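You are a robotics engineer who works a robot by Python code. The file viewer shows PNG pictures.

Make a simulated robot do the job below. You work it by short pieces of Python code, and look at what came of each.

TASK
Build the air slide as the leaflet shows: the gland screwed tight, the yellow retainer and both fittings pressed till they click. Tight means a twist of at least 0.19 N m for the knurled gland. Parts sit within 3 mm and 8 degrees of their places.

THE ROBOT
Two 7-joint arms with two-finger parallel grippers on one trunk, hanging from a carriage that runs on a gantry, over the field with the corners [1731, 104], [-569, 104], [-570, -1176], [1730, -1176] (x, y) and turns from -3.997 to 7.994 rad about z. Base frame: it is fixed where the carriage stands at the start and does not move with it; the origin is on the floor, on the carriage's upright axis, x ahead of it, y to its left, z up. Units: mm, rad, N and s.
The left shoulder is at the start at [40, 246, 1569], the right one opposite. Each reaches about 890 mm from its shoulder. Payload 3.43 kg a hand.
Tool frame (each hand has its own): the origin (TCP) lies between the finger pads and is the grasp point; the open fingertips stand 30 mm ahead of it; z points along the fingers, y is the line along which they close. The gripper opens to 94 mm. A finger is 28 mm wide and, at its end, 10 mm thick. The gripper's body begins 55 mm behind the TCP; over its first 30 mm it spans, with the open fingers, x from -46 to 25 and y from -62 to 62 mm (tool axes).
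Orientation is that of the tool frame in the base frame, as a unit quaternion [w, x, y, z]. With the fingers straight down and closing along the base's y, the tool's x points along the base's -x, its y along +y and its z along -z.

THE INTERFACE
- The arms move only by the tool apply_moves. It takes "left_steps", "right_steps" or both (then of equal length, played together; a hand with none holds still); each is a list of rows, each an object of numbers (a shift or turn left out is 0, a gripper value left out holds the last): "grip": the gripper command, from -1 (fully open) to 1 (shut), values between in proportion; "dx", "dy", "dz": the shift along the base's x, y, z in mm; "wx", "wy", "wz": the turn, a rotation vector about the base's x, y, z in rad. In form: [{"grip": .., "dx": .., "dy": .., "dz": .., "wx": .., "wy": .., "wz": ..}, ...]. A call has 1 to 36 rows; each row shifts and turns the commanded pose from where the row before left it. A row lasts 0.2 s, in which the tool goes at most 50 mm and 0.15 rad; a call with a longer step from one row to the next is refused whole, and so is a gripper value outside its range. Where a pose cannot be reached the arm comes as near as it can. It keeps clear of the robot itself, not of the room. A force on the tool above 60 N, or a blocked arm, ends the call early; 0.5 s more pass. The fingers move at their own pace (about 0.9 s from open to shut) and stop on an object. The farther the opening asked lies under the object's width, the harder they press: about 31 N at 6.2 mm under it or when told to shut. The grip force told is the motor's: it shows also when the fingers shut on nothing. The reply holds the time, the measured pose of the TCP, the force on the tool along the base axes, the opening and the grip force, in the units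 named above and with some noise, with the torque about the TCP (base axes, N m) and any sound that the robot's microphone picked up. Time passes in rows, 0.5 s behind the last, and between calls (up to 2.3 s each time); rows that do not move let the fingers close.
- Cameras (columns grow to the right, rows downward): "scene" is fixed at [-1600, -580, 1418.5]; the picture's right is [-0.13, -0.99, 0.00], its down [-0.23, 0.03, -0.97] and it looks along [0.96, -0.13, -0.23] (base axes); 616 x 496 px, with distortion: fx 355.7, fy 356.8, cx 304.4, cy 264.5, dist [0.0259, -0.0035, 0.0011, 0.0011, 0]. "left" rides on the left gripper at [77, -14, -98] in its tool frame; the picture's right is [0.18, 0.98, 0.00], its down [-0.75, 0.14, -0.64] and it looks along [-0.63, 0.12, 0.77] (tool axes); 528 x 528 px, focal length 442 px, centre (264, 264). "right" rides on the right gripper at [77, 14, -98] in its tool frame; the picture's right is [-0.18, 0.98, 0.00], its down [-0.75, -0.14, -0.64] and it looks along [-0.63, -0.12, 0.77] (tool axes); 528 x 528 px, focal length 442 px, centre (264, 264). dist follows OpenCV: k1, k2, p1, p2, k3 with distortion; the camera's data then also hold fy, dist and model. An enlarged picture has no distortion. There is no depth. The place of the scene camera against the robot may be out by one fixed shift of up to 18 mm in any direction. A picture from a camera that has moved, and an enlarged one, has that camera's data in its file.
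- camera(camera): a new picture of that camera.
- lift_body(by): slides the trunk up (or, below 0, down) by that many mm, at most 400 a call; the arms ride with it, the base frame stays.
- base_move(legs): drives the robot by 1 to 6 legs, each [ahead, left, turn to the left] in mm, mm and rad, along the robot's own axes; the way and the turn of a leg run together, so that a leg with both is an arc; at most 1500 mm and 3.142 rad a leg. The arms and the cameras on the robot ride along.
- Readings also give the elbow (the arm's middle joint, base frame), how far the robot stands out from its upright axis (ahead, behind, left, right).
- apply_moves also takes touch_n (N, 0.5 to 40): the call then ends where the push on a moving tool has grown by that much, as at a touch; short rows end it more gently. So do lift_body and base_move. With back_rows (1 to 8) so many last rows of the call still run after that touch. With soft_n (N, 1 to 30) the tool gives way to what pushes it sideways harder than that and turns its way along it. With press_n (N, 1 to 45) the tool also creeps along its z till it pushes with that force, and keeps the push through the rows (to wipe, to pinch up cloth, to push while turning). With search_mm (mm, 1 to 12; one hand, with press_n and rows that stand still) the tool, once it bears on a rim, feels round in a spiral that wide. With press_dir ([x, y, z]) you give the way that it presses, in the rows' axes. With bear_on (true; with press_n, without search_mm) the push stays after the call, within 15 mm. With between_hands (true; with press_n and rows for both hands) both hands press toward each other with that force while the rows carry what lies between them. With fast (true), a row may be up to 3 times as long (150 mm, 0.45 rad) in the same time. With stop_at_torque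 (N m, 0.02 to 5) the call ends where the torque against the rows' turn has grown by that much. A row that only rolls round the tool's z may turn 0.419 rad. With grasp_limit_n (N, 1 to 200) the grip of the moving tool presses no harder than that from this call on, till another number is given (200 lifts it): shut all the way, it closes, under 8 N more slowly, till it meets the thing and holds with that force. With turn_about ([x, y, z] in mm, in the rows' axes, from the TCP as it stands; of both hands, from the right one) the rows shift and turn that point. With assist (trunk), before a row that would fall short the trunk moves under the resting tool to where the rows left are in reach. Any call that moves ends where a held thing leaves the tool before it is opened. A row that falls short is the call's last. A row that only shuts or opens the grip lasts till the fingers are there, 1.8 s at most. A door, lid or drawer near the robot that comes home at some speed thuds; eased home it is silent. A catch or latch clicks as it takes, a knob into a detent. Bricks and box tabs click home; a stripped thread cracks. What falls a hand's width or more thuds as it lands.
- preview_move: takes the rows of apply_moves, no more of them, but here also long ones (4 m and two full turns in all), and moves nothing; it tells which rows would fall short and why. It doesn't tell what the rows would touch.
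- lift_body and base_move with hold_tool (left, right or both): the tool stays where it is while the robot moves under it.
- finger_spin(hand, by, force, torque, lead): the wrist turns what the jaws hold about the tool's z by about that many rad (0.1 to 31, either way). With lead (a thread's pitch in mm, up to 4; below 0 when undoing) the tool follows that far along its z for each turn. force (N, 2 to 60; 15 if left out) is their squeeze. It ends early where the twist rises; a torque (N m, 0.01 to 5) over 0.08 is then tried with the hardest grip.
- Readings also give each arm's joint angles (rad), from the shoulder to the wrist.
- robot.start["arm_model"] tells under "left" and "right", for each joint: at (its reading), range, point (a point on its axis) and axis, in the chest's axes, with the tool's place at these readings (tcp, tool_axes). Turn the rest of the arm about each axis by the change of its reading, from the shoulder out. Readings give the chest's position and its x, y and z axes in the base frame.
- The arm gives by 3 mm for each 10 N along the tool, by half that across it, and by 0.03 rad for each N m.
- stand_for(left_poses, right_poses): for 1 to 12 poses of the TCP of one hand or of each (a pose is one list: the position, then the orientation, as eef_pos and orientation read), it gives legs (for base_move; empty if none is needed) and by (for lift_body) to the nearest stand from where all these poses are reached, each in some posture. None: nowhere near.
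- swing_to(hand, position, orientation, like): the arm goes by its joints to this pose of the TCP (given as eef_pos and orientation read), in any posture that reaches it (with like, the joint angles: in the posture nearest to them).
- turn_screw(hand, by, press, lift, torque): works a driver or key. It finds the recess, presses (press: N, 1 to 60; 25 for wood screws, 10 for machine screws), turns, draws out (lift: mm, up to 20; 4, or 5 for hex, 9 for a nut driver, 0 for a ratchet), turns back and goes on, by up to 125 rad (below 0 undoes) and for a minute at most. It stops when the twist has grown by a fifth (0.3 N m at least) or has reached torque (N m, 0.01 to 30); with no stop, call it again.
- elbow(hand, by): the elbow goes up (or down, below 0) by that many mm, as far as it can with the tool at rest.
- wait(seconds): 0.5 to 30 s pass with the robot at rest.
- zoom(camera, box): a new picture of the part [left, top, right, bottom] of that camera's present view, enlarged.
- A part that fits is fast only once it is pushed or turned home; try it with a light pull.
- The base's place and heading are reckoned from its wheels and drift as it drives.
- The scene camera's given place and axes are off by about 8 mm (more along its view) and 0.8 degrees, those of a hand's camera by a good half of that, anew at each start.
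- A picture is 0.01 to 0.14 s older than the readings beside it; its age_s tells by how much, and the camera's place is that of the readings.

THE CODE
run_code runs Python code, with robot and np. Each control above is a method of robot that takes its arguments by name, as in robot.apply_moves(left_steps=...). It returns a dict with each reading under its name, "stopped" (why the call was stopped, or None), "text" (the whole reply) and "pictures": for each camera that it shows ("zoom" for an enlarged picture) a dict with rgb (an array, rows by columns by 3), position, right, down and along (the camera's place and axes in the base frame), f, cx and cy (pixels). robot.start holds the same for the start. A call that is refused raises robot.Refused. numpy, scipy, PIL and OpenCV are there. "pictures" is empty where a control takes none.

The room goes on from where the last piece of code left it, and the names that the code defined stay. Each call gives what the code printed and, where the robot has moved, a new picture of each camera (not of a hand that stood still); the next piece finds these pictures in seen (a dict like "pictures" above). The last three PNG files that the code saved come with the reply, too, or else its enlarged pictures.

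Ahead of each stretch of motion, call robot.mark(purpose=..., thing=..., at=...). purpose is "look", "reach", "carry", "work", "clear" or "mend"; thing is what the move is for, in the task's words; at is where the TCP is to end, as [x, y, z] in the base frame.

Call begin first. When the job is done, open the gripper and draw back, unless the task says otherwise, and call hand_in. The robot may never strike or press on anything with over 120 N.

Request:
begin()

```text
The code runs in /workdir/runs/start0.
clock: 0.0
left_eef_pos: [519.5, 349.5, 1100.8]
left_orientation: [0.0, 0.0, 1.0, 0.0]
left_wrist_force: [-0.8, 0.3, 0.0]
left_wrist_torque: [-0.03, -0.03, 0.01]
left_finger_gap: 93.9
left_grasp_force: 0.0
left_joint angles: [0.291, 0.059, 0.213, 1.457, -0.024, -1.756, -0.195]
left_elbow: [165.4, 271.2, 1252.4]
right_eef_pos: [458.6, -66.5, 1149.0]
right_orientation: [0.0, 0.0, 1.0, 0.0]
right_wrist_force: [-0.2, 0.1, -0.1]
right_wrist_torque: [0.01, 0.02, 0.02]
right_finger_gap: 94.2
right_grasp_force: 0.0
right_joint angles: [0.204, -0.091, -0.393, 1.695, -0.012, -1.916, 0.414]
right_elbow: [137.7, -201.6, 1246.9]
trunk travel left (down, up): [-722.0, 59.0]
robot x, y, heading: [-5.0, 0.5, -0.001]
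stands out: [565.0, 94.0, 412.0, 308.0]
chest position: [0.5, 0.1, 1569.8]
chest axes: [[1.0, 0.0, 0.0], [0.0, 1.0, 0.0], [0.0, 0.0, 1.0]]
at 0 s; pictures: scene, right, left
```

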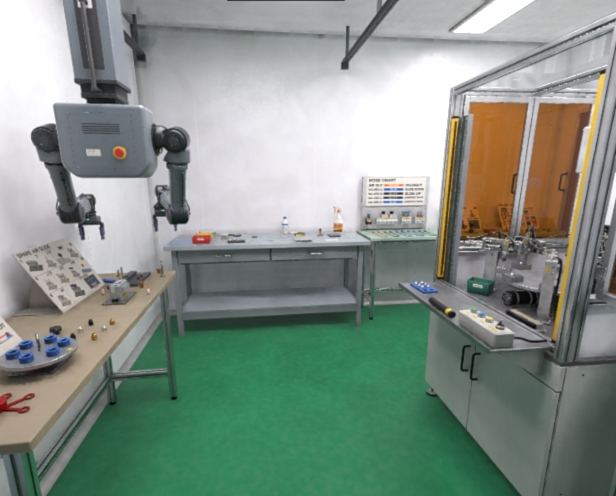

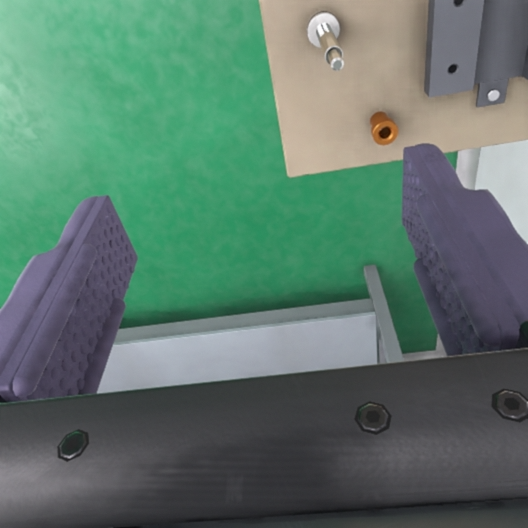

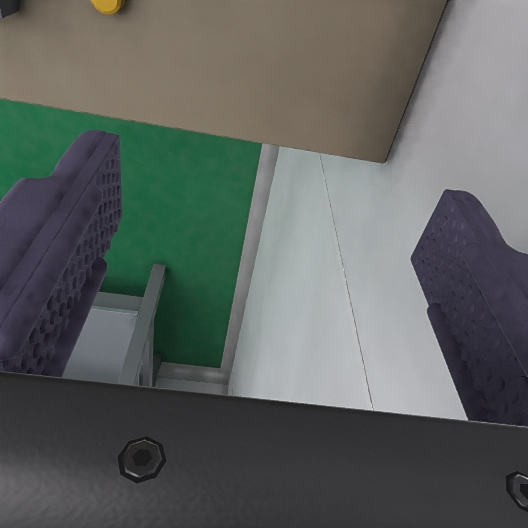

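```python
import json
print({k:(v if k not in('pictures',) else None) for k,v in robot.start.items()})
for k,p in robot.start['pictures'].items():
    print(k,{a:b for a,b in p.items() if a!='rgb'})
z=robot.zoom(camera='scene',box=[10,230,110,330])
z=robot.zoom(camera='scene',box=[80,245,180,325])
z=robot.zoom(camera='scene',box=[0,290,130,420])
```

```text
{'stopped': None, 'text': 'clock: 0.0\nleft_eef_pos: [519.5, 349.5, 1100.8]\nleft_orientation: [0.0, 0.0, 1.0, 0.0]\nleft_wrist_force: [-0.8, 0.3, 0.0]\nleft_wrist_torque: [-0.03, -0.03, 0.01]\nleft_finger_gap: 93.9\nleft_grasp_force: 0.0\nleft_joint angles: [0.291, 0.059, 0.213, 1.457, -0.024, -1.756, -0.195]\nleft_elbow: [165.4, 271.2, 1252.4]\nright_eef_pos: [458.6, -66.5, 1149.0]\nright_orientation: [0.0, 0.0, 1.0, 0.0]\nright_wrist_force: [-0.2, 0.1, -0.1]\nright_wrist_torque: [0.01, 0.02, 0.02]\nright_finger_gap: 94.2\nright_grasp_force: 0.0\nright_joint angles: [0.204, -0.091, -0.393, 1.695, -0.012, -1.916, 0.414]\nright_elbow: [137.7, -201.6, 1246.9]\ntrunk travel left (down, up): [-722.0, 59.0]\nrobot x, y, heading: [-5.0, 0.5, -0.001]\nstands out: [565.0, 94.0, 412.0, 308.0]\nchest position: [0.5, 0.1, 1569.8]\nchest axes: [[1.0, 0.0, 0.0], [0.0, 1.0, 0.0], [0.0, 0.0, 1.0]]', 'clock': 0.0, 'left_eef_pos': [519.5, 349.5, 1100.8], 'left_orientation': [0.0, 0.0, 1.0, 0.0], 'left_wrist_force': [-0.8, 0.3, 0.0], 'left_wrist_torque': [-0.03, -0.03, 0.01], 'left_finger_gap': 93.9, 'left_grasp_force': 0.0, 'left_joint angles': [0.291, 0.059, 0.213, 1.457, -0.024, -1.756, -0.195], 'left_elbow': [165.4, 271.2, 1252.4], 'right_eef_pos': [458.6, -66.5, 1149.0], 'right_orientation': [0.0, 0.0, 1.0, 0.0], 'right_wrist_force': [-0.2, 0.1, -0.1], 'right_wrist_torque': [0.01, 0.02, 0.02], 'right_finger_gap': 94.2, 'right_grasp_force':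 0.0, 'right_joint angles': [0.204, -0.091, -0.393, 1.695, -0.012, -1.916, 0.414], 'right_elbow': [137.7, -201.6, 1246.9], 'trunk travel left (down, up)': [-722.0, 59.0], 'robot x, y, heading': [-5.0, 0.5, -0.001], 'stands out': [565.0, 94.0, 412.0, 308.0], 'chest position': [0.5, 0.1, 1569.8], 'chest axes': [[1.0, 0.0, 0.0], [0.0, 1.0, 0.0], [0.0, 0.0, 1.0]], 'pictures': None, 'arm_model': {'left': {'at': [0.29199, 0.05986, 0.21241, 1.45752, -0.02513, -1.75545, -0.19583], 'range': [[-1.15192, 2.96706], [-0.40143, 2.56563], [-2.56563, 2.56563], [0.03491, 2.51327], [-1.46608, 1.46608], [-2.00713, 2.00713], [-3.00197, 3.00197]], 'point': [[40.0, 173.2, 0.0], [40.0, 246.2, 0.0], [69.2, 252.3, -97.1], [166.5, 273.1, -314.7], [443.6, 335.3, -293.5], [518.9, 350.2, -279.1], [518.9, 350.2, -334.1]], 'axis': [[0.0, -1.0, 0.0], [0.9577, 0.0, 0.2878], [-0.2873, -0.0599, 0.956], [0.2188, -0.9758, 0.0046], [-0.1801, -0.0357, 0.983], [0.1946, -0.9809, 0.0], [0.0, 0.0, 1.0]], 'slides': [False, False, False, False, False, False, False], 'tcp': [518.9, 350.3, -469.1], 'tool_axes': [[-1.0, 0.0, 0.0], [0.0, 1.0, 0.0], [0.0, 0.0, -1.0]]}, 'right': {'at': [0.2042, -0.09041, -0.39305, 1.69384, -0.01169, -1.9169, 0.41382], 'range': [[-1.15192, 2.96706], [-0.40143, 2.56563], [-2.56563, 2.56563], [0.03491, 2.51327], [-1.46608, 1.46608], [-2.00713, 2.00713], [-3.00197, 3.00197]], 'point': [[40.0, -173.2, 0.0], [40.0, -246.2, 0.0], [60.5, -237.0, -99.1], [136.5, -203.7, -323.5], [391.3, -95.4, -256.9], [458.6, -65.9, -230.4], [458.6, -65.9, -285.4]], 'axis': [[0.0, -1.0, 0.0], [-0.9792, 0.0, -0.2027], [0.2019, 0.0902, -0.9752], [0.3919, -0.92, -0.004], [0.3106, 0.1364, -0.9407], [0.402, -0.9156, 0.0], [0.0, 0.0, -1.0]], 'slides': [False, False, False, False, False, False, False], 'tcp': [458.6, -65.9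, -420.4], 'tool_axes': [[-1.0, 0.0001, 0.0], [0.0001, 1.0, 0.0], [0.0, 0.0, -1.0]]}}}
scene {'position': array([-1600. ,  -580. ,  1418.5]), 'right': array([-0.1301, -0.9915,  0.    ]), 'down': array([-0.2289,  0.03  , -0.973 ]), 'along': array([ 0.9647, -0.1265, -0.2309]), 'f': 355.7, 'cx': 304.4, 'cy': 264.5, 'fy': 356.8, 'dist': array([ 0.0259, -0.0035,  0.0011,  0.0011,  0.    ]), 'model': 'radial', 'age_s': 0.037}
right {'position': array([ 382.1,  -52. , 1247.3]), 'right': array([1.851e-01, 9.827e-01, 4.000e-04]), 'down': array([ 0.7539, -0.1422,  0.6414]), 'along': array([ 0.6304, -0.1183, -0.7672]), 'f': 441.5, 'cx': 264.0, 'cy': 264.0, 'age_s': 0.027}
left {'position': array([ 442.1,  336. , 1197.4]), 'right': array([-1.834e-01,  9.830e-01,  8.000e-04]), 'down': array([0.7535, 0.14  , 0.6423]), 'along': array([ 0.6313,  0.1184, -0.7664]), 'f': 441.5, 'cx': 264.0, 'cy': 264.0, 'age_s': 0.044}
at 0 s; pictures: 002_zoom.png, 003_zoom.png, 004_zoom.png
```

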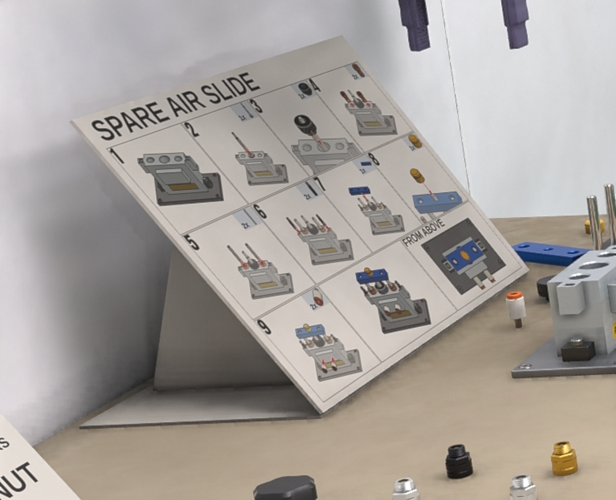

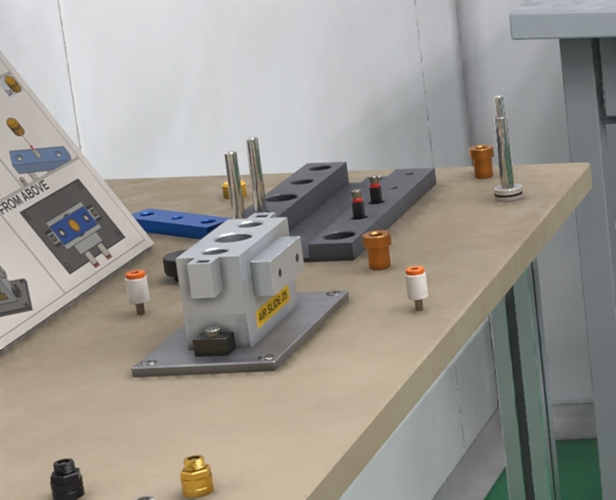

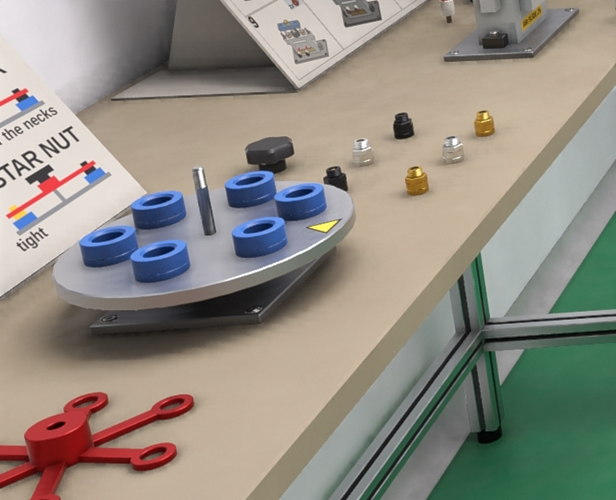

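```python
import numpy as np, cv2
from PIL import Image
from scipy.spatial.transform import Rotation as Rot
def ray(p,u,v):
    if 'dist' in p and p.get('dist') is not None and np.any(p['dist']):
        K=np.array([[p['f'],0,p['cx']],[0,p.get('fy',p['f']),p['cy']],[0,0,1]])
        x,y=cv2.undistortPoints(np.array([[[u,v]]],float),K,np.array(p['dist']))[0,0]
    else:
        x=(u-p['cx'])/p['f']; y=(v-p['cy'])/p.get('fy',p['f'])
    d=np.array(p['along'])+x*np.array(p['right'])+y*np.array(p['down'])
    return np.array(p['position'],float),d/np.linalg.norm(d)
def onz(p,u,v,z):
    o,d=ray(p,u,v); return o+d*(z-o[2])/d[2]
def tri(*obs):
    A=np.zeros((3,3));b=np.zeros(3);R=[]
    for p,u,v in obs:
        o,d=ray(p,u,v);M=np.eye(3)-np.outer(d,d);A+=M;b+=M@o;R.append((o,M))
    X=np.linalg.solve(A,b)
    return X,[round(float(np.linalg.norm(M@(X-o))),2) for o,M in R]
def proj(p,X):
    d=np.array(X,float)-p['position']
    z=d@p['along']
    return np.array([p['cx']+p['f']*(d@p['right'])/z,p['cy']+p.get('fy',p['f'])*(d@p['down'])/z]).T
def Z(cam,box):
    return robot.zoom(camera=cam,box=[int(b) for b in box])['pictures']['zoom']
zs1=Z('scene',[80,245,180,325])
print({a:b for a,b in zs1.items() if a!='rgb'}, zs1['rgb'].shape)
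S0=robot.start['pictures']
print('corner',tri((zs1,591,164),(S0['right'],288,177)))
print('bush',tri((zs1,482,148),(S0['right'],385,131)))
print('rod top',tri((zs1,499,97),(S0['right'],337,63)))
print('yellow',tri((zs1,234,184),(S0['left'],108,2)))
a=Z('scene',[20,245,70,285]);b=Z('scene',[50,238,100,278]);c=Z('scene',[45,265,105,313])
```

```text
{'position': array([-1600. ,  -580. ,  1418.5]), 'right': array([-0.1301, -0.9915,  0.    ]), 'down': array([-0.2289,  0.03  , -0.973 ]), 'along': array([ 0.9647, -0.1265, -0.2309]), 'f': 2221.0, 'cx': 1390.6, 'cy': 123.6, 'age_s': 0.037} (500, 616, 3)
corner (array([587.8902356 , -72.63053075, 877.17955824]), [5.62, 5.62])
bush (array([542.86352456,  13.12571582, 908.72599267]), [3.28, 3.28])
rod top (array([464.82250101, -27.29847357, 974.4214747 ]), [3.47, 3.47])
yellow (array([516.44348659, 238.43729806, 882.3827088 ]), [12.66, 12.66])
at 0 s; pictures: 006_zoom.png, 007_zoom.png, 008_zoom.png
```

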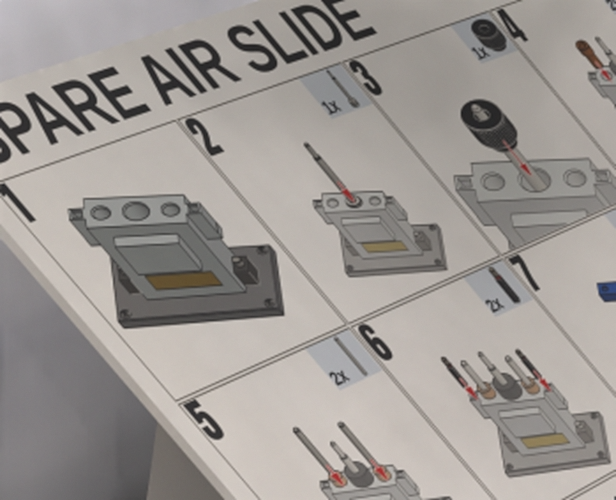

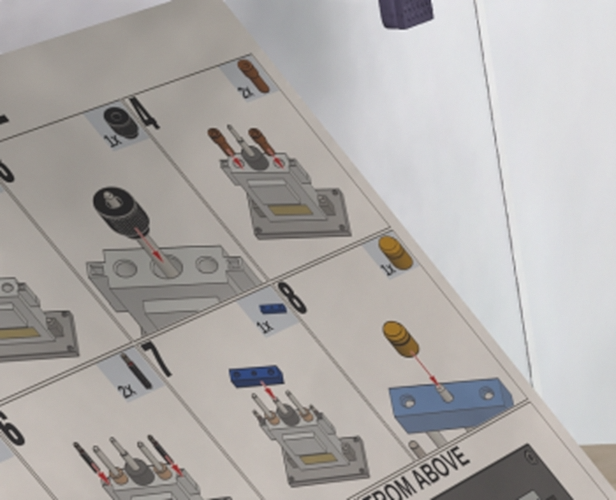

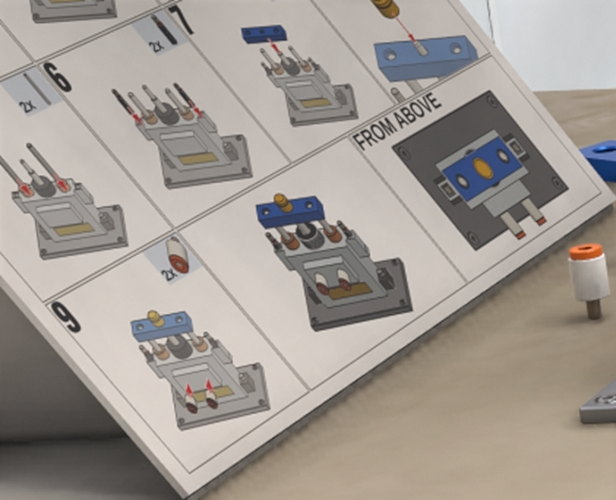

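```python
pts={'plate FL':(275,370),'plate FR':(348,296),'plate BL':(133,374),'fit1':(419,312),'fit2':(140,314),'bush1':(379,267),'bush2':(483,177),'piston':(509,197),'gland':(175,278),'blue':(180,232),'yellow':(234,197),'rack near R':(354,259),'rack far':(436,183),'corner':(591,164)}
for k,(u,v) in pts.items(): print(k,onz(zs1,u,v,878).round())
zl=Z('scene',[10,230,110,330])
for k,(u,v) in {'leaf L':(322,416),'leaf R':(528,271),'leaf back':(80,427)}.items(): print(k,onz(zl,u,v,878).round())
a=Z('scene',[95,268,145,308]);b=Z('scene',[108,258,158,298]);c=Z('scene',[135,255,180,291])
```

```text
plate FL [  3.  18. 878.]
plate FR [178.  22. 878.]
plate BL [  7. 116. 878.]
fit1 [128. -46. 878.]
fit2 [151. 167. 878.]
bush1 [257.  22. 878.]
bush2 [552.  14. 878.]
piston [473. -29. 878.]
gland [247. 177. 878.]
blue [389. 227. 878.]
yellow [506. 223. 878.]
rack near R [284.  50. 878.]
rack far [534.  52. 878.]
corner [590. -78. 878.]
leaf L [-76. 232. 878.]
leaf R [352. 235. 878.]
leaf back [-77. 415. 878.]
at 0 s; pictures: 010_zoom.png, 011_zoom.png, 012_zoom.png
```

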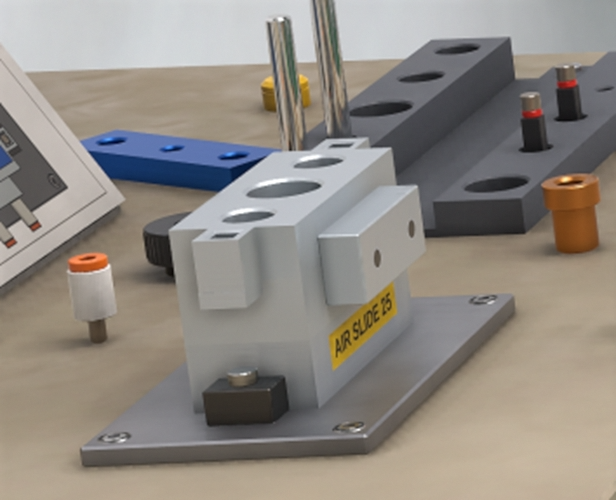

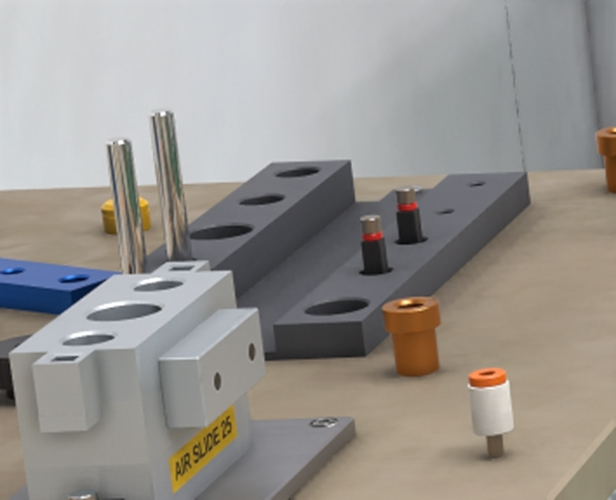

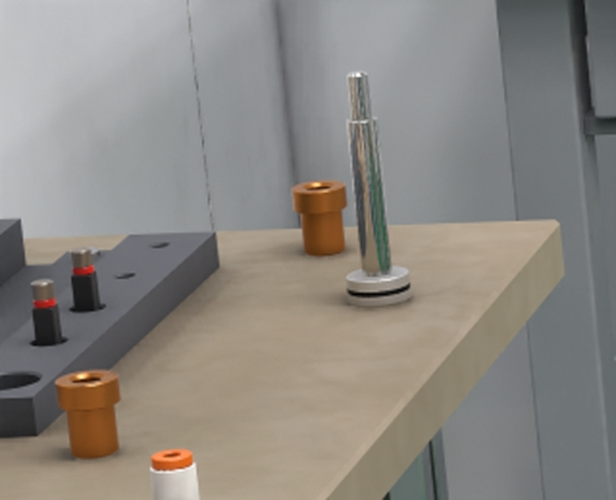

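```python
def onx(p,u,v,x):
    o,d=ray(p,u,v); return o+d*(x-o[0])/d[0]
def ony(p,u,v,y):
    o,d=ray(p,u,v); return o+d*(y-o[1])/d[1]
print('leaf top',onx(zl,71,118,-76).round(),onx(zl,341,36,352).round())
print('table back corner',onz(S0['left'],386,162,878).round())
AM=robot.start['arm_model']
def fk(hand,q):
    m=AM[hand];R=np.eye(3);t=np.zeros(3);P=[]
    for i in range(7):
        a=np.array(m['axis'][i]);a/=np.linalg.norm(a);p=np.array(m['point'][i])
        P.append(R@p+t)
        Ri=Rot.from_rotvec(a*(q[i]-m['at'][i])).as_matrix()
        t=t+R@(p-Ri@p);R=R@Ri
    return R@np.array(m['tcp'])+t, R@np.array(m['tool_axes']).T, P
from scipy.optimize import least_squares
def ik(hand,pos,Rm,chest,head,q0=None):
    Rc=Rot.from_euler('z',head).as_matrix()
    p=Rc.T@(np.array(pos)-chest);Rt=Rc.T@Rm
    m=AM[hand];rg=np.array(m['range']);q0=np.array(m['at']) if q0 is None else np.array(q0)
    def f(q):
        a,b,_=fk(hand,q)
        return np.r_[(a-p),200*Rot.from_matrix(b@Rt.T).as_rotvec(),0.5*(q-q0)*np.array([1,2,1,1,1,1,.1])]
    s=least_squares(f,np.clip(q0,rg[:,0]+.06,rg[:,1]-.06),bounds=(rg[:,0]+.05,rg[:,1]-.05))
    return s.x.round(2),round(float(np.linalg.norm(s.fun[:6])),1)
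R0=np.diag([-1.,1,-1])
def Rdown(yaw): return Rot.from_euler('z',yaw).as_matrix()@R0
Rh=Rot.from_euler('x',np.pi/2).as_matrix()@Rdown(np.pi/2)
print(Rh.round(2))
ch=np.array([80,-350,1490.])
for n,p,Rm in [('piston',(473,-29,990),Rdown(np.pi/2)),('body hi',(95,68,1110),Rdown(np.pi/2)),('body hi',(95,68,1110),Rdown(np.pi)),('body hi',(95,68,1110),Rdown(0)),('body',(40,68,1000),Rdown(np.pi)),('ret',(510,230,912),Rdown(np.pi/2)),('bush2',(552,14,920),Rdown(np.pi/2)),('fit2',(151,167,920),Rdown(np.pi/2)),('fit',(75,0,940),Rh),('fit',(115,-40,980),Rh)]:
    print(n,p,ik('right',p,Rm,ch,np.pi/2))
```

```text
leaf top [ -76.  378. 1134.] [ 352.  383. 1132.]
table back corner [584. 461. 878.]
[[-0. -1.  0.]
 [-0.  0.  1.]
 [-1.  0. -0.]]
piston (473, -29, 990) (array([-0.22, -0.05,  0.39,  1.95,  0.21, -1.74, -0.61]), 0.0)
body hi (95, 68, 1110) (array([ 0.16, -0.1 , -0.54,  1.83, -0.  , -1.96,  0.55]), 15.0)
body hi (95, 68, 1110) (array([ 0.16, -0.1 , -0.54,  1.83, -0.  , -1.96, -1.02]), 15.0)
body hi (95, 68, 1110) (array([ 0.16, -0.1 , -0.54,  1.83,  0.  , -1.96,  2.12]), 15.0)
body (40, 68, 1000) (array([ 0.19, -0.15, -0.62,  1.47, -0.06, -1.72, -0.88]), 0.0)
ret (510, 230, 912) (array([ 0.66,  0.2 ,  0.26,  0.56,  0.  , -1.25, -0.33]), 0.0)
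bush2 (552, 14, 920) (array([ 0.01,  0.  ,  0.58,  1.53,  0.15, -1.54, -0.73]), 0.0)
fit2 (151, 167, 920) (array([ 0.36, -0.13, -0.33,  1.07, -0.02, -1.44,  0.37]), 0.0)
fit (75, 0, 940) (array([-0.05, -0.11, -1.24,  0.81,  1.36,  0.26,  0.63]), 0.0)
fit (115, -40, 980) (array([-0.5 , -0.05, -0.68,  1.43,  0.71,  0.61,  0.05]), 0.0)
at 0 s; pictures: none, as the robot has not moved
```

```python
def leg_for(p0,p1):
    th=p1[2]-p0[2];c,s=np.cos(p0[2]),np.sin(p0[2])
    d=np.array([[c,s],[-s,c]])@(np.array(p1[:2])-p0[:2])
    V=np.eye(2) if abs(th)<1e-6 else np.array([[np.sin(th),-(1-np.cos(th))],[1-np.cos(th),np.sin(th)]])/th
    v=np.linalg.solve(V,d);return [float(v[0]),float(v[1]),float(th)]
def sim(p0,legs):
    p=np.array(p0,float);out=[]
    for l in legs:
        for i in range(200):
            c,s=np.cos(p[2]+l[2]/400),np.sin(p[2]+l[2]/400)
            p=p+np.array([c*l[0]-s*l[1],s*l[0]+c*l[1],l[2]])/200
            if i%25==24:
                c,s=np.cos(p[2]),np.sin(p[2]);R=np.array([[c,-s],[s,c]])
                out.append(np.r_[p[:2],p[2]*100,p[:2]+R@[540,412],p[:2]+R@[464,-66]])
    return np.array(out).round()
w=[(-5,0.5,0),(50,-440,0.75),(110,-340,np.pi/2)]
legs=[leg_for(np.array(w[i]),np.array(w[i+1])) for i in range(2)]
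print(legs);print(sim(w[0],legs))
def quat(Rm):
    q=Rot.from_matrix(Rm).as_quat();return [float(q[3]),float(q[0]),float(q[1]),float(q[2])]
def rotm(q): return Rot.from_quat([q[1],q[2],q[3],q[0]]).as_matrix()
a=Z('right',[280,0,420,140+20]);b=Z('right',[400,0,528,128]);c=Z('left',[0,0,140,140])
```

```text
[[-112.79012324387197, -440.28035383771595, 0.75], [118.94560057057895, -15.553210120294384, 0.8207963267948966]]
[[ -17.  -55.    9.  483.  406.  452.  -77.]
 [ -23. -112.   19.  431.  394.  445.  -90.]
 [ -24. -168.   28.  381.  377.  440. -103.]
 [ -19. -225.   37.  332.  356.  437. -116.]
 [ -10. -281.   47.  286.  331.  434. -130.]
 [   5. -336.   56.  242.  301.  433. -144.]
 [  25. -389.   66.  202.  267.  433. -158.]
 [  50. -440.   75.  164.  230.  434. -172.]
 [  62. -431.   85.  107.  247.  417. -125.]
 [  72. -420.   96.   48.  259.  394.  -79.]
 [  82. -409.  106.  -12.  264.  367.  -37.]
 [  90. -396.  116.  -72.  263.  336.    3.]
 [  97. -383.  126. -132.  256.  301.   39.]
 [ 103. -369.  137. -190.  243.  262.   72.]
 [ 107. -355.  147. -247.  225.  220.  100.]
 [ 110. -340.  157. -302.  200.  176.  124.]]
at 0 s; pictures: 013_zoom.png, 014_zoom.png, 015_zoom.png
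```

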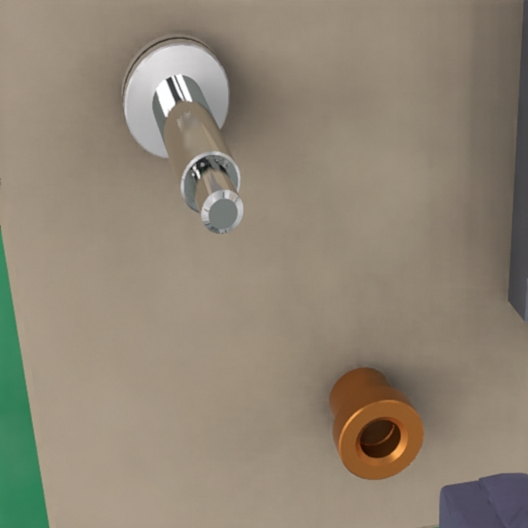

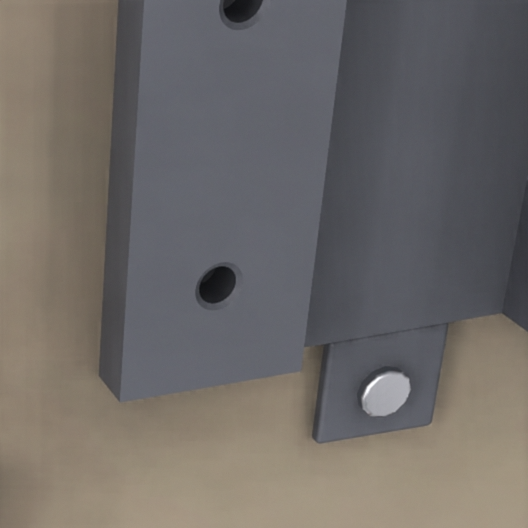

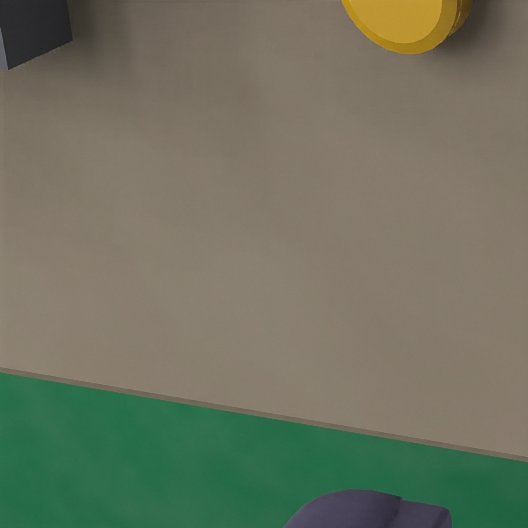

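```python
w=[(-5,0.5,0),(80,-440,0.4),(110,-340,np.pi/2)]
legs=[leg_for(np.array(w[i]),np.array(w[i+1])) for i in range(2)]
o=sim(w[0],legs);print(legs);print(o)
assert all((r[3]>420) or (r[4]<300) for r in o)
robot.mark(purpose='reach',thing='air slide parts on the bench',at=[176,124,1149])
r=robot.base_move(legs=legs);print(r['text'])
```

```text
[[-4.236367115022783, -451.6109445392053, 0.4], [105.86912011334744, 32.04766377631763, 1.1707963267948966]]
[[  -4.  -56.    5.  515.  383.  463.  -99.]
 [  -0. -112.   10.  496.  352.  468. -132.]
 [   6. -168.   15.  478.  320.  475. -164.]
 [  15. -224.   20.  463.  287.  483. -197.]
 [  27. -279.   25.  449.  254.  493. -228.]
 [  42. -334.   30.  436.  220.  505. -260.]
 [  60. -387.   35.  426.  185.  518. -290.]
 [  80. -440.   40.  417.  150.  533. -320.]
 [  90. -430.   55.  337.  202.  521. -246.]
 [  98. -419.   69.  251.  242.  498. -174.]
 [ 105. -407.   84.  159.  270.  464. -106.]
 [ 110. -395.   99.   65.  283.  421.  -44.]
 [ 113. -381.  113.  -30.  283.  370.   11.]
 [ 114. -367.  128. -125.  269.  311.   58.]
 [ 113. -353.  142. -216.  241.  246.   96.]
 [ 110. -340.  157. -302.  200.  176.  124.]]
clock: 5.8
left_eef_pos: [-232.8, 177.3, 1099.4]
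left_orientation: [-0.001, -0.706, 0.708, 0.0]
left_wrist_force: [-0.7, 0.3, 0.0]
left_wrist_torque: [-0.02, -0.02, 0.01]
left_finger_gap: 93.9
left_grasp_force: 0.0
left_joint angles: [0.291, 0.059, 0.213, 1.457, -0.024, -1.756, -0.195]
left_elbow: [-159.2, -174.5, 1253.5]
right_eef_pos: [182.6, 115.5, 1148.1]
right_orientation: [-0.001, -0.706, 0.708, 0.0]
right_wrist_force: [-0.2, -1.0, -0.1]
right_wrist_torque: [-0.01, 0.06, -0.02]
right_finger_gap: 94.2
right_grasp_force: 0.0
right_joint angles: [0.204, -0.091, -0.393, 1.693, -0.012, -1.916, 0.414]
right_elbow: [322.0, -208.5, 1246.1]
trunk travel left (down, up): [-722.0, 59.0]
robot x, y, heading: [117.9, -346.2, 1.566]
stands out: [565.0, 94.0, 412.0, 309.0]
chest position: [113.1, -343.1, 1569.0]
chest axes: [[0.0041, 1.0, 0.0], [-1.0, 0.0041, -0.0002], [-0.0002, 0.0, 1.0]]
at 6 s; pictures: scene, right, left
```

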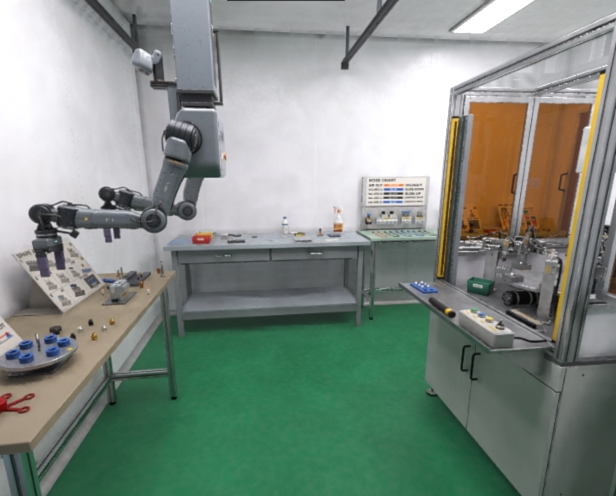

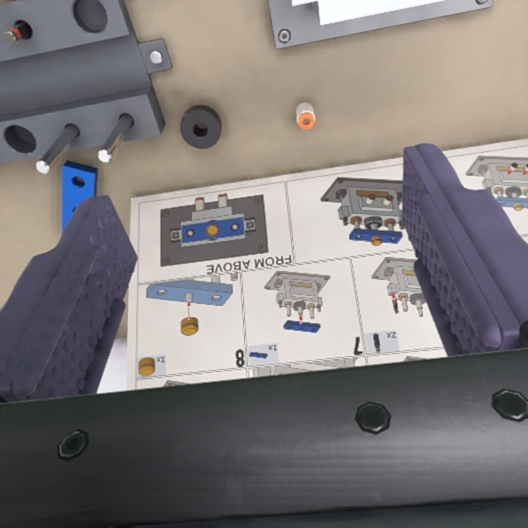

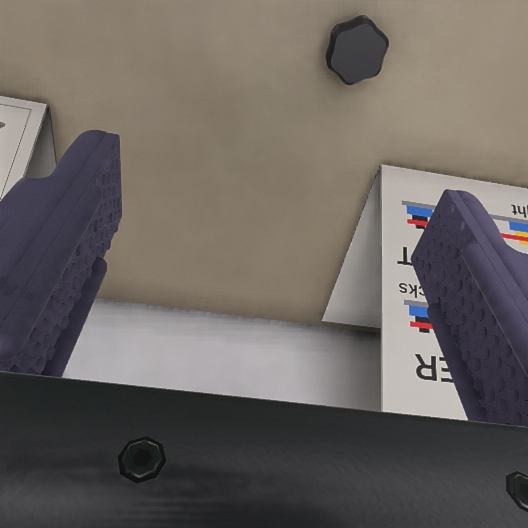

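```python
last=r
V={}
def snap(name,boxes=(),cam='right'):
    rr=robot.camera(camera=cam)
    V[name]={'full':rr['pictures'][cam],'r':rr,'z':[]}
    for b in boxes:
        q=robot.zoom(camera=cam,box=[int(x) for x in b]);V[name]['z'].append(q['pictures']['zoom'])
    return V[name]
def save(name,ims,rot=False):
    ims=[(i['rgb'] if isinstance(i,dict) else i) for i in ims]
    if rot: ims=[i[::-1,::-1] for i in ims]
    h=max(i.shape[0] for i in ims)
    Image.fromarray(np.hstack([np.pad(i,((0,h-i.shape[0]),(0,0),(0,0))) for i in ims]).astype(np.uint8)).save(name+'.png')
v=snap('A',[[150,175,280,305],[310,160,420,270],[135,265,255,385],[250,255,350,355],[350,245,450,345],[440,140,528,228],[155,80,245,170],[20,100,150,230]])
save('a',v['z'][:2],True);save('b',v['z'][2:5],True);save('c',v['z'][5:8],True)
print(v['r'].keys());print(v['r']['text'])
for p in [v['full']]+v['z']: print({a:b for a,b in p.items() if a!='rgb'})
```

```text
dict_keys(['stopped', 'text', 'taken', 'pictures'])
taken
{'position': array([ 166.4,   37.3, 1245.6]), 'right': array([-0.9821,  0.1882, -0.0013]), 'down': array([0.1434, 0.7535, 0.6417]), 'along': array([ 0.1218,  0.63  , -0.767 ]), 'f': 441.5, 'cx': 264.0, 'cy': 264.0, 'age_s': 0.036}
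{'position': array([ 166.4,   37.3, 1245.6]), 'right': array([-0.9821,  0.1882, -0.0013]), 'down': array([0.1434, 0.7535, 0.6417]), 'along': array([ 0.1218,  0.63  , -0.767 ]), 'f': 1793.2, 'cx': 463.0, 'cy': 361.5, 'age_s': 0.036}
{'position': array([ 166.4,   37.3, 1245.6]), 'right': array([-0.9821,  0.1882, -0.0013]), 'down': array([0.1434, 0.7535, 0.6417]), 'along': array([ 0.1218,  0.63  , -0.767 ]), 'f': 2119.2, 'cx': -220.8, 'cy': 499.2, 'age_s': 0.036}
{'position': array([ 166.4,   37.3, 1245.6]), 'right': array([-0.9821,  0.1882, -0.0013]), 'down': array([0.1434, 0.7535, 0.6417]), 'along': array([ 0.1218,  0.63  , -0.767 ]), 'f': 1942.6, 'cx': 567.6, 'cy': -4.4, 'age_s': 0.036}
{'position': array([ 166.4,   37.3, 1245.6]), 'right': array([-0.9821,  0.1882, -0.0013]), 'down': array([0.1434, 0.7535, 0.6417]), 'along': array([ 0.1218,  0.63  , -0.767 ]), 'f': 2331.1, 'cx': 73.9, 'cy': 47.5, 'age_s': 0.036}
{'position': array([ 166.4,   37.3, 1245.6]), 'right': array([-0.9821,  0.1882, -0.0013]), 'down': array([0.1434, 0.7535, 0.6417]), 'along': array([ 0.1218,  0.63  , -0.767 ]), 'f': 2331.1, 'cx': -454.1, 'cy': 100.3, 'age_s': 0.036}
{'position': array([ 166.4,   37.3, 1245.6]), 'right': array([-0.9821,  0.1882, -0.0013]), 'down': array([0.1434, 0.7535, 0.6417]), 'along': array([ 0.1218,  0.63  , -0.767 ]), 'f': 2649.0, 'cx': -1056.0, 'cy': 744.0, 'age_s': 0.036}
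{'position': array([ 166.4,   37.3, 1245.6]), 'right': array([-0.9821,  0.1882, -0.0013]), 'down': array([0.1434, 0.7535, 0.6417]), 'along': array([ 0.1218,  0.63  , -0.767 ]), 'f': 2590.1, 'cx': 639.5, 'cy': 1079.5, 'age_s': 0.036}
{'position': array([ 166.4,   37.3, 1245.6]), 'right': array([-0.9821,  0.1882, -0.0013]), 'down': array([0.1434, 0.7535, 0.6417]), 'along': array([ 0.1218,  0.63  , -0.767 ]), 'f': 1793.2, 'cx': 991.0, 'cy': 666.1, 'age_s': 0.036}
at 6 s; pictures: a.png, b.png, c.png
```

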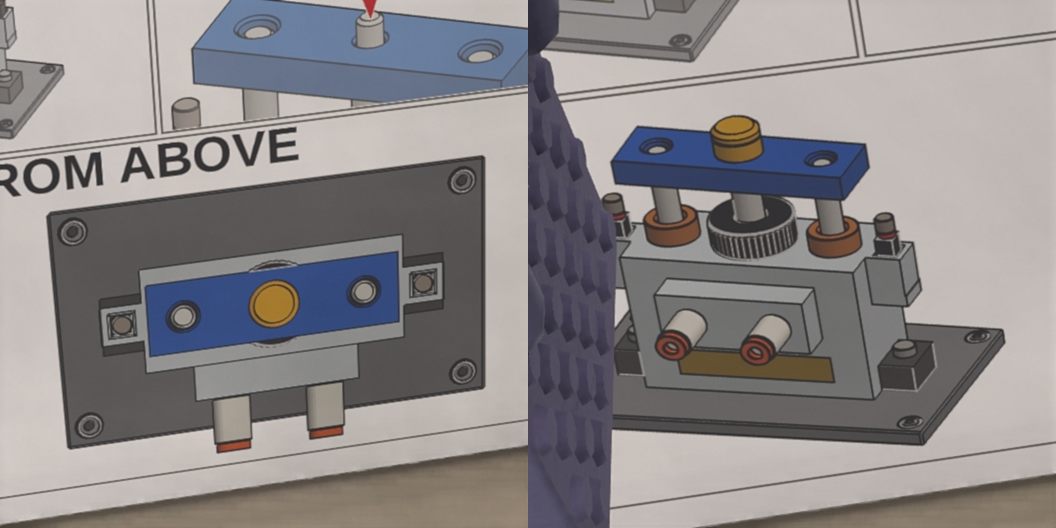

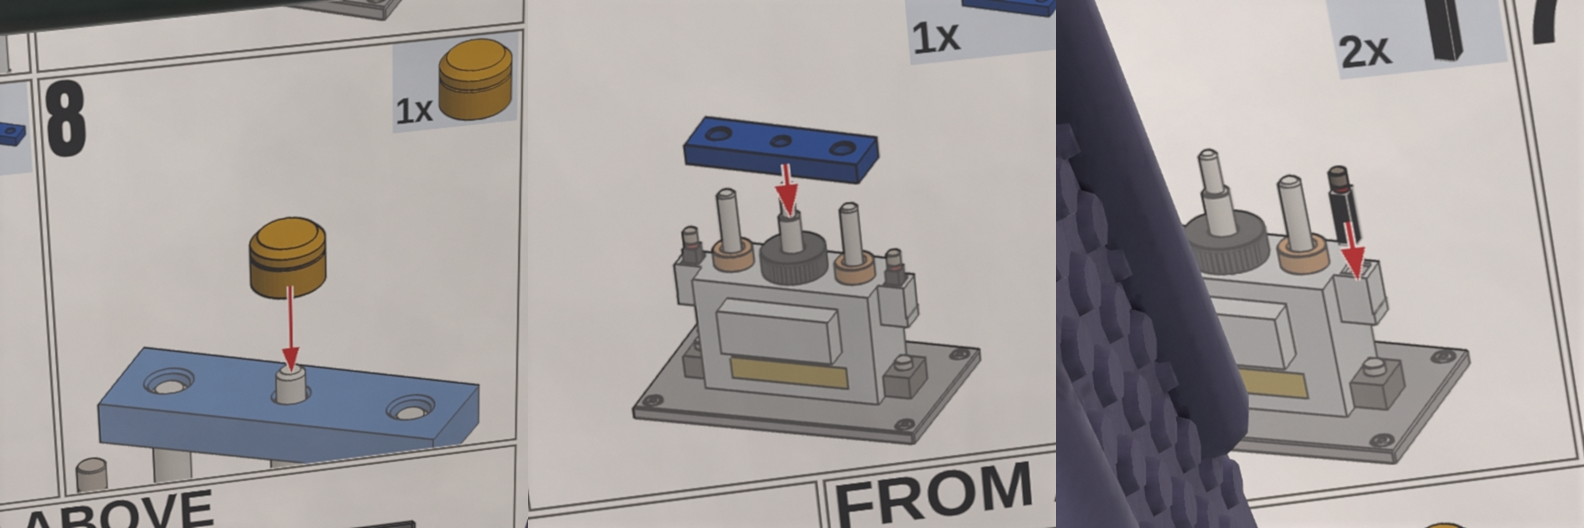

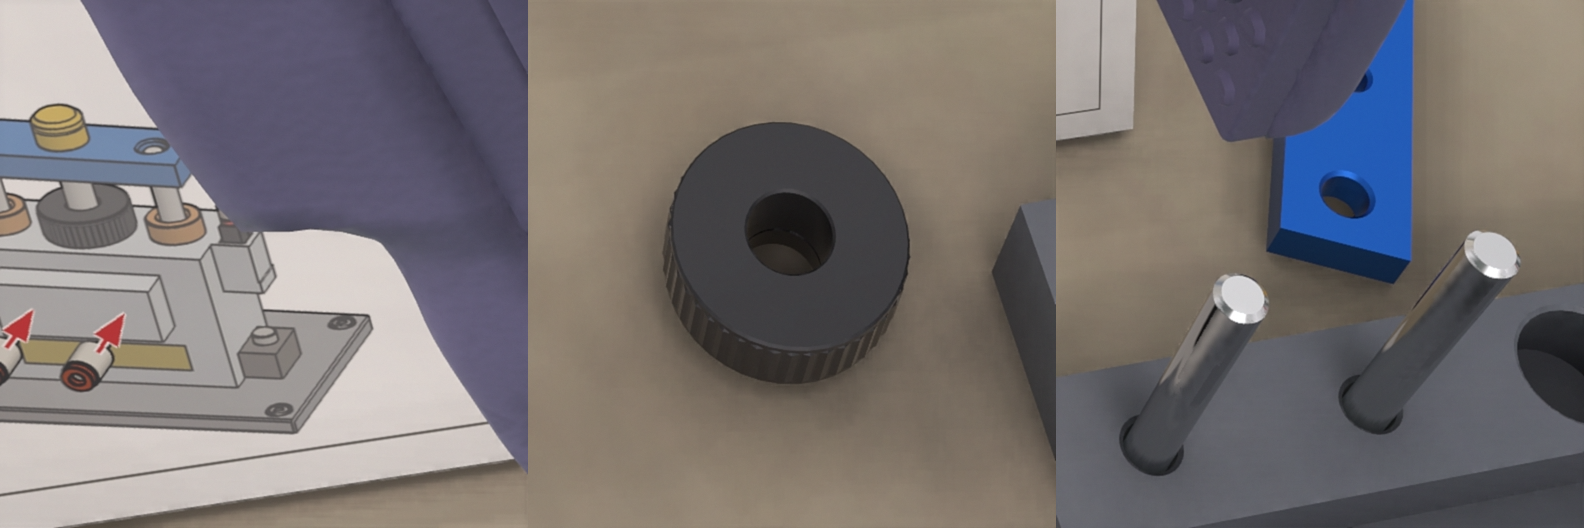

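```python
print({a:b for a,b in seen['right'].items() if a!='rgb'})
for i in range(3):
    p=robot.camera(camera='right')['pictures']['right'];print(p['position'],p['along'],p['right'])
for i in range(2):
    r=robot.wait(seconds=0.5);print(r['clock'],r['right_eef_pos'],r['right_orientation'],r['right_joint angles'],r['chest position'],r['right_wrist_force'])
    p=robot.camera(camera='right')['pictures']['right'];print(p['position'],p['along'],p['right'])
last=r
```

```text
{'position': array([ 166.4,   37.3, 1245.6]), 'right': array([-0.9821,  0.1882, -0.0013]), 'down': array([0.1434, 0.7535, 0.6417]), 'along': array([ 0.1218,  0.63  , -0.767 ]), 'f': 441.5, 'cx': 264.0, 'cy': 264.0, 'age_s': 0.036}
[ 166.4   37.3 1245.6] [ 0.1218  0.63   -0.767 ] [-0.9821  0.1882 -0.0013]
[ 166.4   37.3 1245.6] [ 0.1218  0.63   -0.767 ] [-0.9821  0.1882 -0.0013]
[ 166.4   37.3 1245.6] [ 0.1218  0.63   -0.767 ] [-0.9821  0.1882 -0.0013]
6.3 [182.1, 115.6, 1148.1] [-0.001, -0.706, 0.708, 0.0] [0.204, -0.091, -0.393, 1.695, -0.012, -1.916, 0.414] [112.9, -343.0, 1569.0] [-0.9, 0.3, 0.3]
[ 166.    37.4 1245.6] [ 0.1211  0.6301 -0.767 ] [-9.822e-01  1.879e-01 -7.000e-04]
6.8 [182.1, 115.6, 1148.1] [-0.001, -0.706, 0.708, 0.0] [0.204, -0.091, -0.393, 1.695, -0.012, -1.916, 0.414] [112.9, -343.0, 1569.0] [-0.1, 0.2, -1.0]
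[ 166.    37.4 1245.6] [ 0.1211  0.6301 -0.7671] [-9.822e-01  1.878e-01 -8.000e-04]
at 7 s; pictures: scene
```

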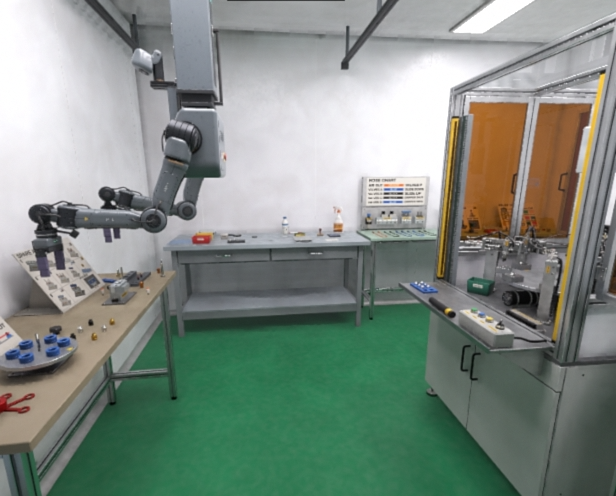

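```python
def tiles(cam='right',boxes=None):
    return [robot.zoom(camera=cam,box=b)['pictures']['zoom'] for b in boxes]
def mosaic(name,cam='right',rows=4):
    # 5.5x mosaic of the present view
    full=robot.camera(camera=cam)['pictures'][cam]
    n=6;s=88;im=np.zeros((528*rows+0,528*n,3),np.uint8)
    for i in range(rows):
        for j in range(n):
            im[i*528:(i+1)*528,j*528:(j+1)*528]=robot.zoom(camera=cam,box=[j*s,i*s,(j+1)*s,(i+1)*s])['pictures']['zoom']['rgb']
    p=dict(full);p['rgb']=im;p['f']=full['f']*6;p['cx']=264*6-0.5;p['cy']=264*6-0.5;p['small']=full['rgb'];p['rd']=dict(last);p['cmd']=(cmd['p'].copy(),cmd['R'].copy())
    M[name]=p;return p
M={}
cmd={'p':np.array(last['right_eef_pos']),'R':rotm(last['right_orientation'])}
def gw(w): return float(np.clip(1-2*w/94.,-1,1))
def fkpos(r):
    t,Rm,_=fk('right',r['right_joint angles']);C=np.array(r['chest axes']).T
    return np.array(r['chest position'])+C@t,C@Rm
def show(r):
    t,Rm=fkpos(r)
    print('t',r['clock'],'stop',r['stopped'],'pos',r['right_eef_pos'],'cmd',cmd['p'].round(1),'fk',t.round(1),'rot err',Rot.from_matrix(rotm(r['right_orientation'])@cmd['R'].T).as_rotvec().round(4))
    print('  F',r['right_wrist_force'],'T',r['right_wrist_torque'],'gap',r['right_finger_gap'],'gf',r['right_grasp_force'],'q',r['right_joint angles'],'chest',r['chest position'])
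    ex=[l for l in r['text'].split('\n') if not l.startswith(('left_','right_eef','right_ori','right_wrist_force:','right_wrist_torque:','right_finger','right_grasp','right_joint','right_elbow','clock','trunk','robot x','stands','chest'))]
    if ex: print('  ',ex)
def curve(P,blend=40):
    P=[np.array(p,float) for p in P];out=[P[0]]
    for i in range(1,len(P)-1):
        a,b,c=P[i-1],P[i],P[i+1];la,lc=np.linalg.norm(a-b),np.linalg.norm(c-b)
        bl=blend[i-1] if isinstance(blend,(list,tuple)) else blend
        s=b+(a-b)/la*min(bl,la*(1 if i==1 else .5));e=b+(c-b)/lc*min(bl,lc*(1 if i==len(P)-2 else .5))
        for t in np.linspace(0,1,20): out.append((1-t)**2*s+2*t*(1-t)*b+t*t*e)
    out.append(P[-1]);return np.array(out)
def plan(wps,R=None,w=None,v=42,blend=40,rspan=(0,1),gspan=(0,.7),wv=.13):
    C=curve([cmd['p']]+list(wps),blend);L=np.r_[0,np.cumsum(np.linalg.norm(np.diff(C,axis=0),axis=1))]
    rv=np.zeros(3) if R is None else Rot.from_matrix(R@cmd['R'].T).as_rotvec()
    for n in range(2,200):
        k=np.arange(n)+.5;sp=np.minimum(1,np.minimum(k,n-k)/2.5);s=np.r_[0,np.cumsum(sp)]/sp.sum()
        X=np.array([np.interp(s*L[-1],L,C[:,i]) for i in range(3)]).T
        u=np.clip((s-rspan[0])/(rspan[1]-rspan[0]),0,1)
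        if np.linalg.norm(np.diff(X,axis=0),axis=1).max()<=v and np.diff(u).max()*np.linalg.norm(rv)<=wv: break
    rows=[]
    for i in range(n):
        d=X[i+1]-X[i];q=rv*(u[i+1]-u[i])
        row=dict(dx=float(d[0]),dy=float(d[1]),dz=float(d[2]),wx=float(q[0]),wy=float(q[1]),wz=float(q[2]))
        if w is not None and s[i+1]>gspan[0]: row['grip']=gw(w)
        rows.append(row)
    return rows
def run(rows,quiet=False,**kw):
    global last
    r=robot.apply_moves(right_steps=rows,**kw);last=r
    for x in rows:
        cmd['p']=cmd['p']+[x.get('dx',0),x.get('dy',0),x.get('dz',0)]
        cmd['R']=Rot.from_rotvec([x.get('wx',0),x.get('wy',0),x.get('wz',0)]).as_matrix()@cmd['R']
    if not quiet: show(r)
    return r
def sync(r=None):
    r=r or last
    cmd['p']=np.array(r['right_eef_pos'],float);cmd['R']=rotm(r['right_orientation'])
def go(wps,R=None,w=None,kw={},**k):
    rows=plan(wps,R,w,**k)
    pv=robot.preview_move(right_steps=rows)['text']
    print(len(rows),'rows; preview:',pv[:300])
    return run(rows,**kw)
mosaic('A')
print(onz(S0['right'],324,30,886), onz(S0['right'],385,131,906))
RD=Rdown(np.pi/2)
print(robot.preview_move(right_steps=plan([(345,5,1115)],RD))['text'])
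robot.mark(purpose='reach',thing='piston rod',at=[466,-28,965])
r=go([(345,5,1115)],RD)
p=mosaic('B');print(p['position'],rotm(r['right_orientation']).T@(p['position']-r['right_eef_pos']))
Image.fromarray(p['rgb'][::-1,::-1]).resize((1584,1056)).save('a.png')
```

```text
[465.6388498 -22.4272176 886.       ] [543.46170015  16.89959447 906.        ]
right hand would fall short: row 5, 6, 7, 8 (row 5: the arm would meet the robot's body; short by 23.0 mm and 0.0 rad; another posture of the arm reaches the last pose; with assist the robot looks for a place from which the rows are in reach)
8 rows; preview: right hand would fall short: row 5, 6, 7, 8 (row 5: the arm would meet the robot's body; short by 23.0 mm and 0.0 rad; another posture of the arm reaches the last pose; with assist the robot looks for a place from which the rows are in reach)
t 8.7 stop None pos [273.9, 53.6, 1128.8] cmd [ 345.    5. 1115.] fk [ 272.8   53.2 1128.4] rot err [-0.      0.0028 -0.0028]
  F [0.8, 0.4, 0.3] T [0.01, 0.02, -0.01] gap 94.2 gf 0.1 q [-0.058, -0.103, -0.103, 1.944, -0.326, -1.913, 0.405] chest [112.8, -342.9, 1569.4]
   ["right hand out of reach, approached as far as the arm can: row 5 (row 5: the arm would meet the robot's body; short by 23.0 mm and 0.0 rad)", "right joints allow a turn about the tool's z of: [3.142, 0.0]"]
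[ 259.5  -23.9 1225.9] [ 77.54081376  14.45533009 -97.05918624]
at 9 s; pictures: scene, right, a.png
```

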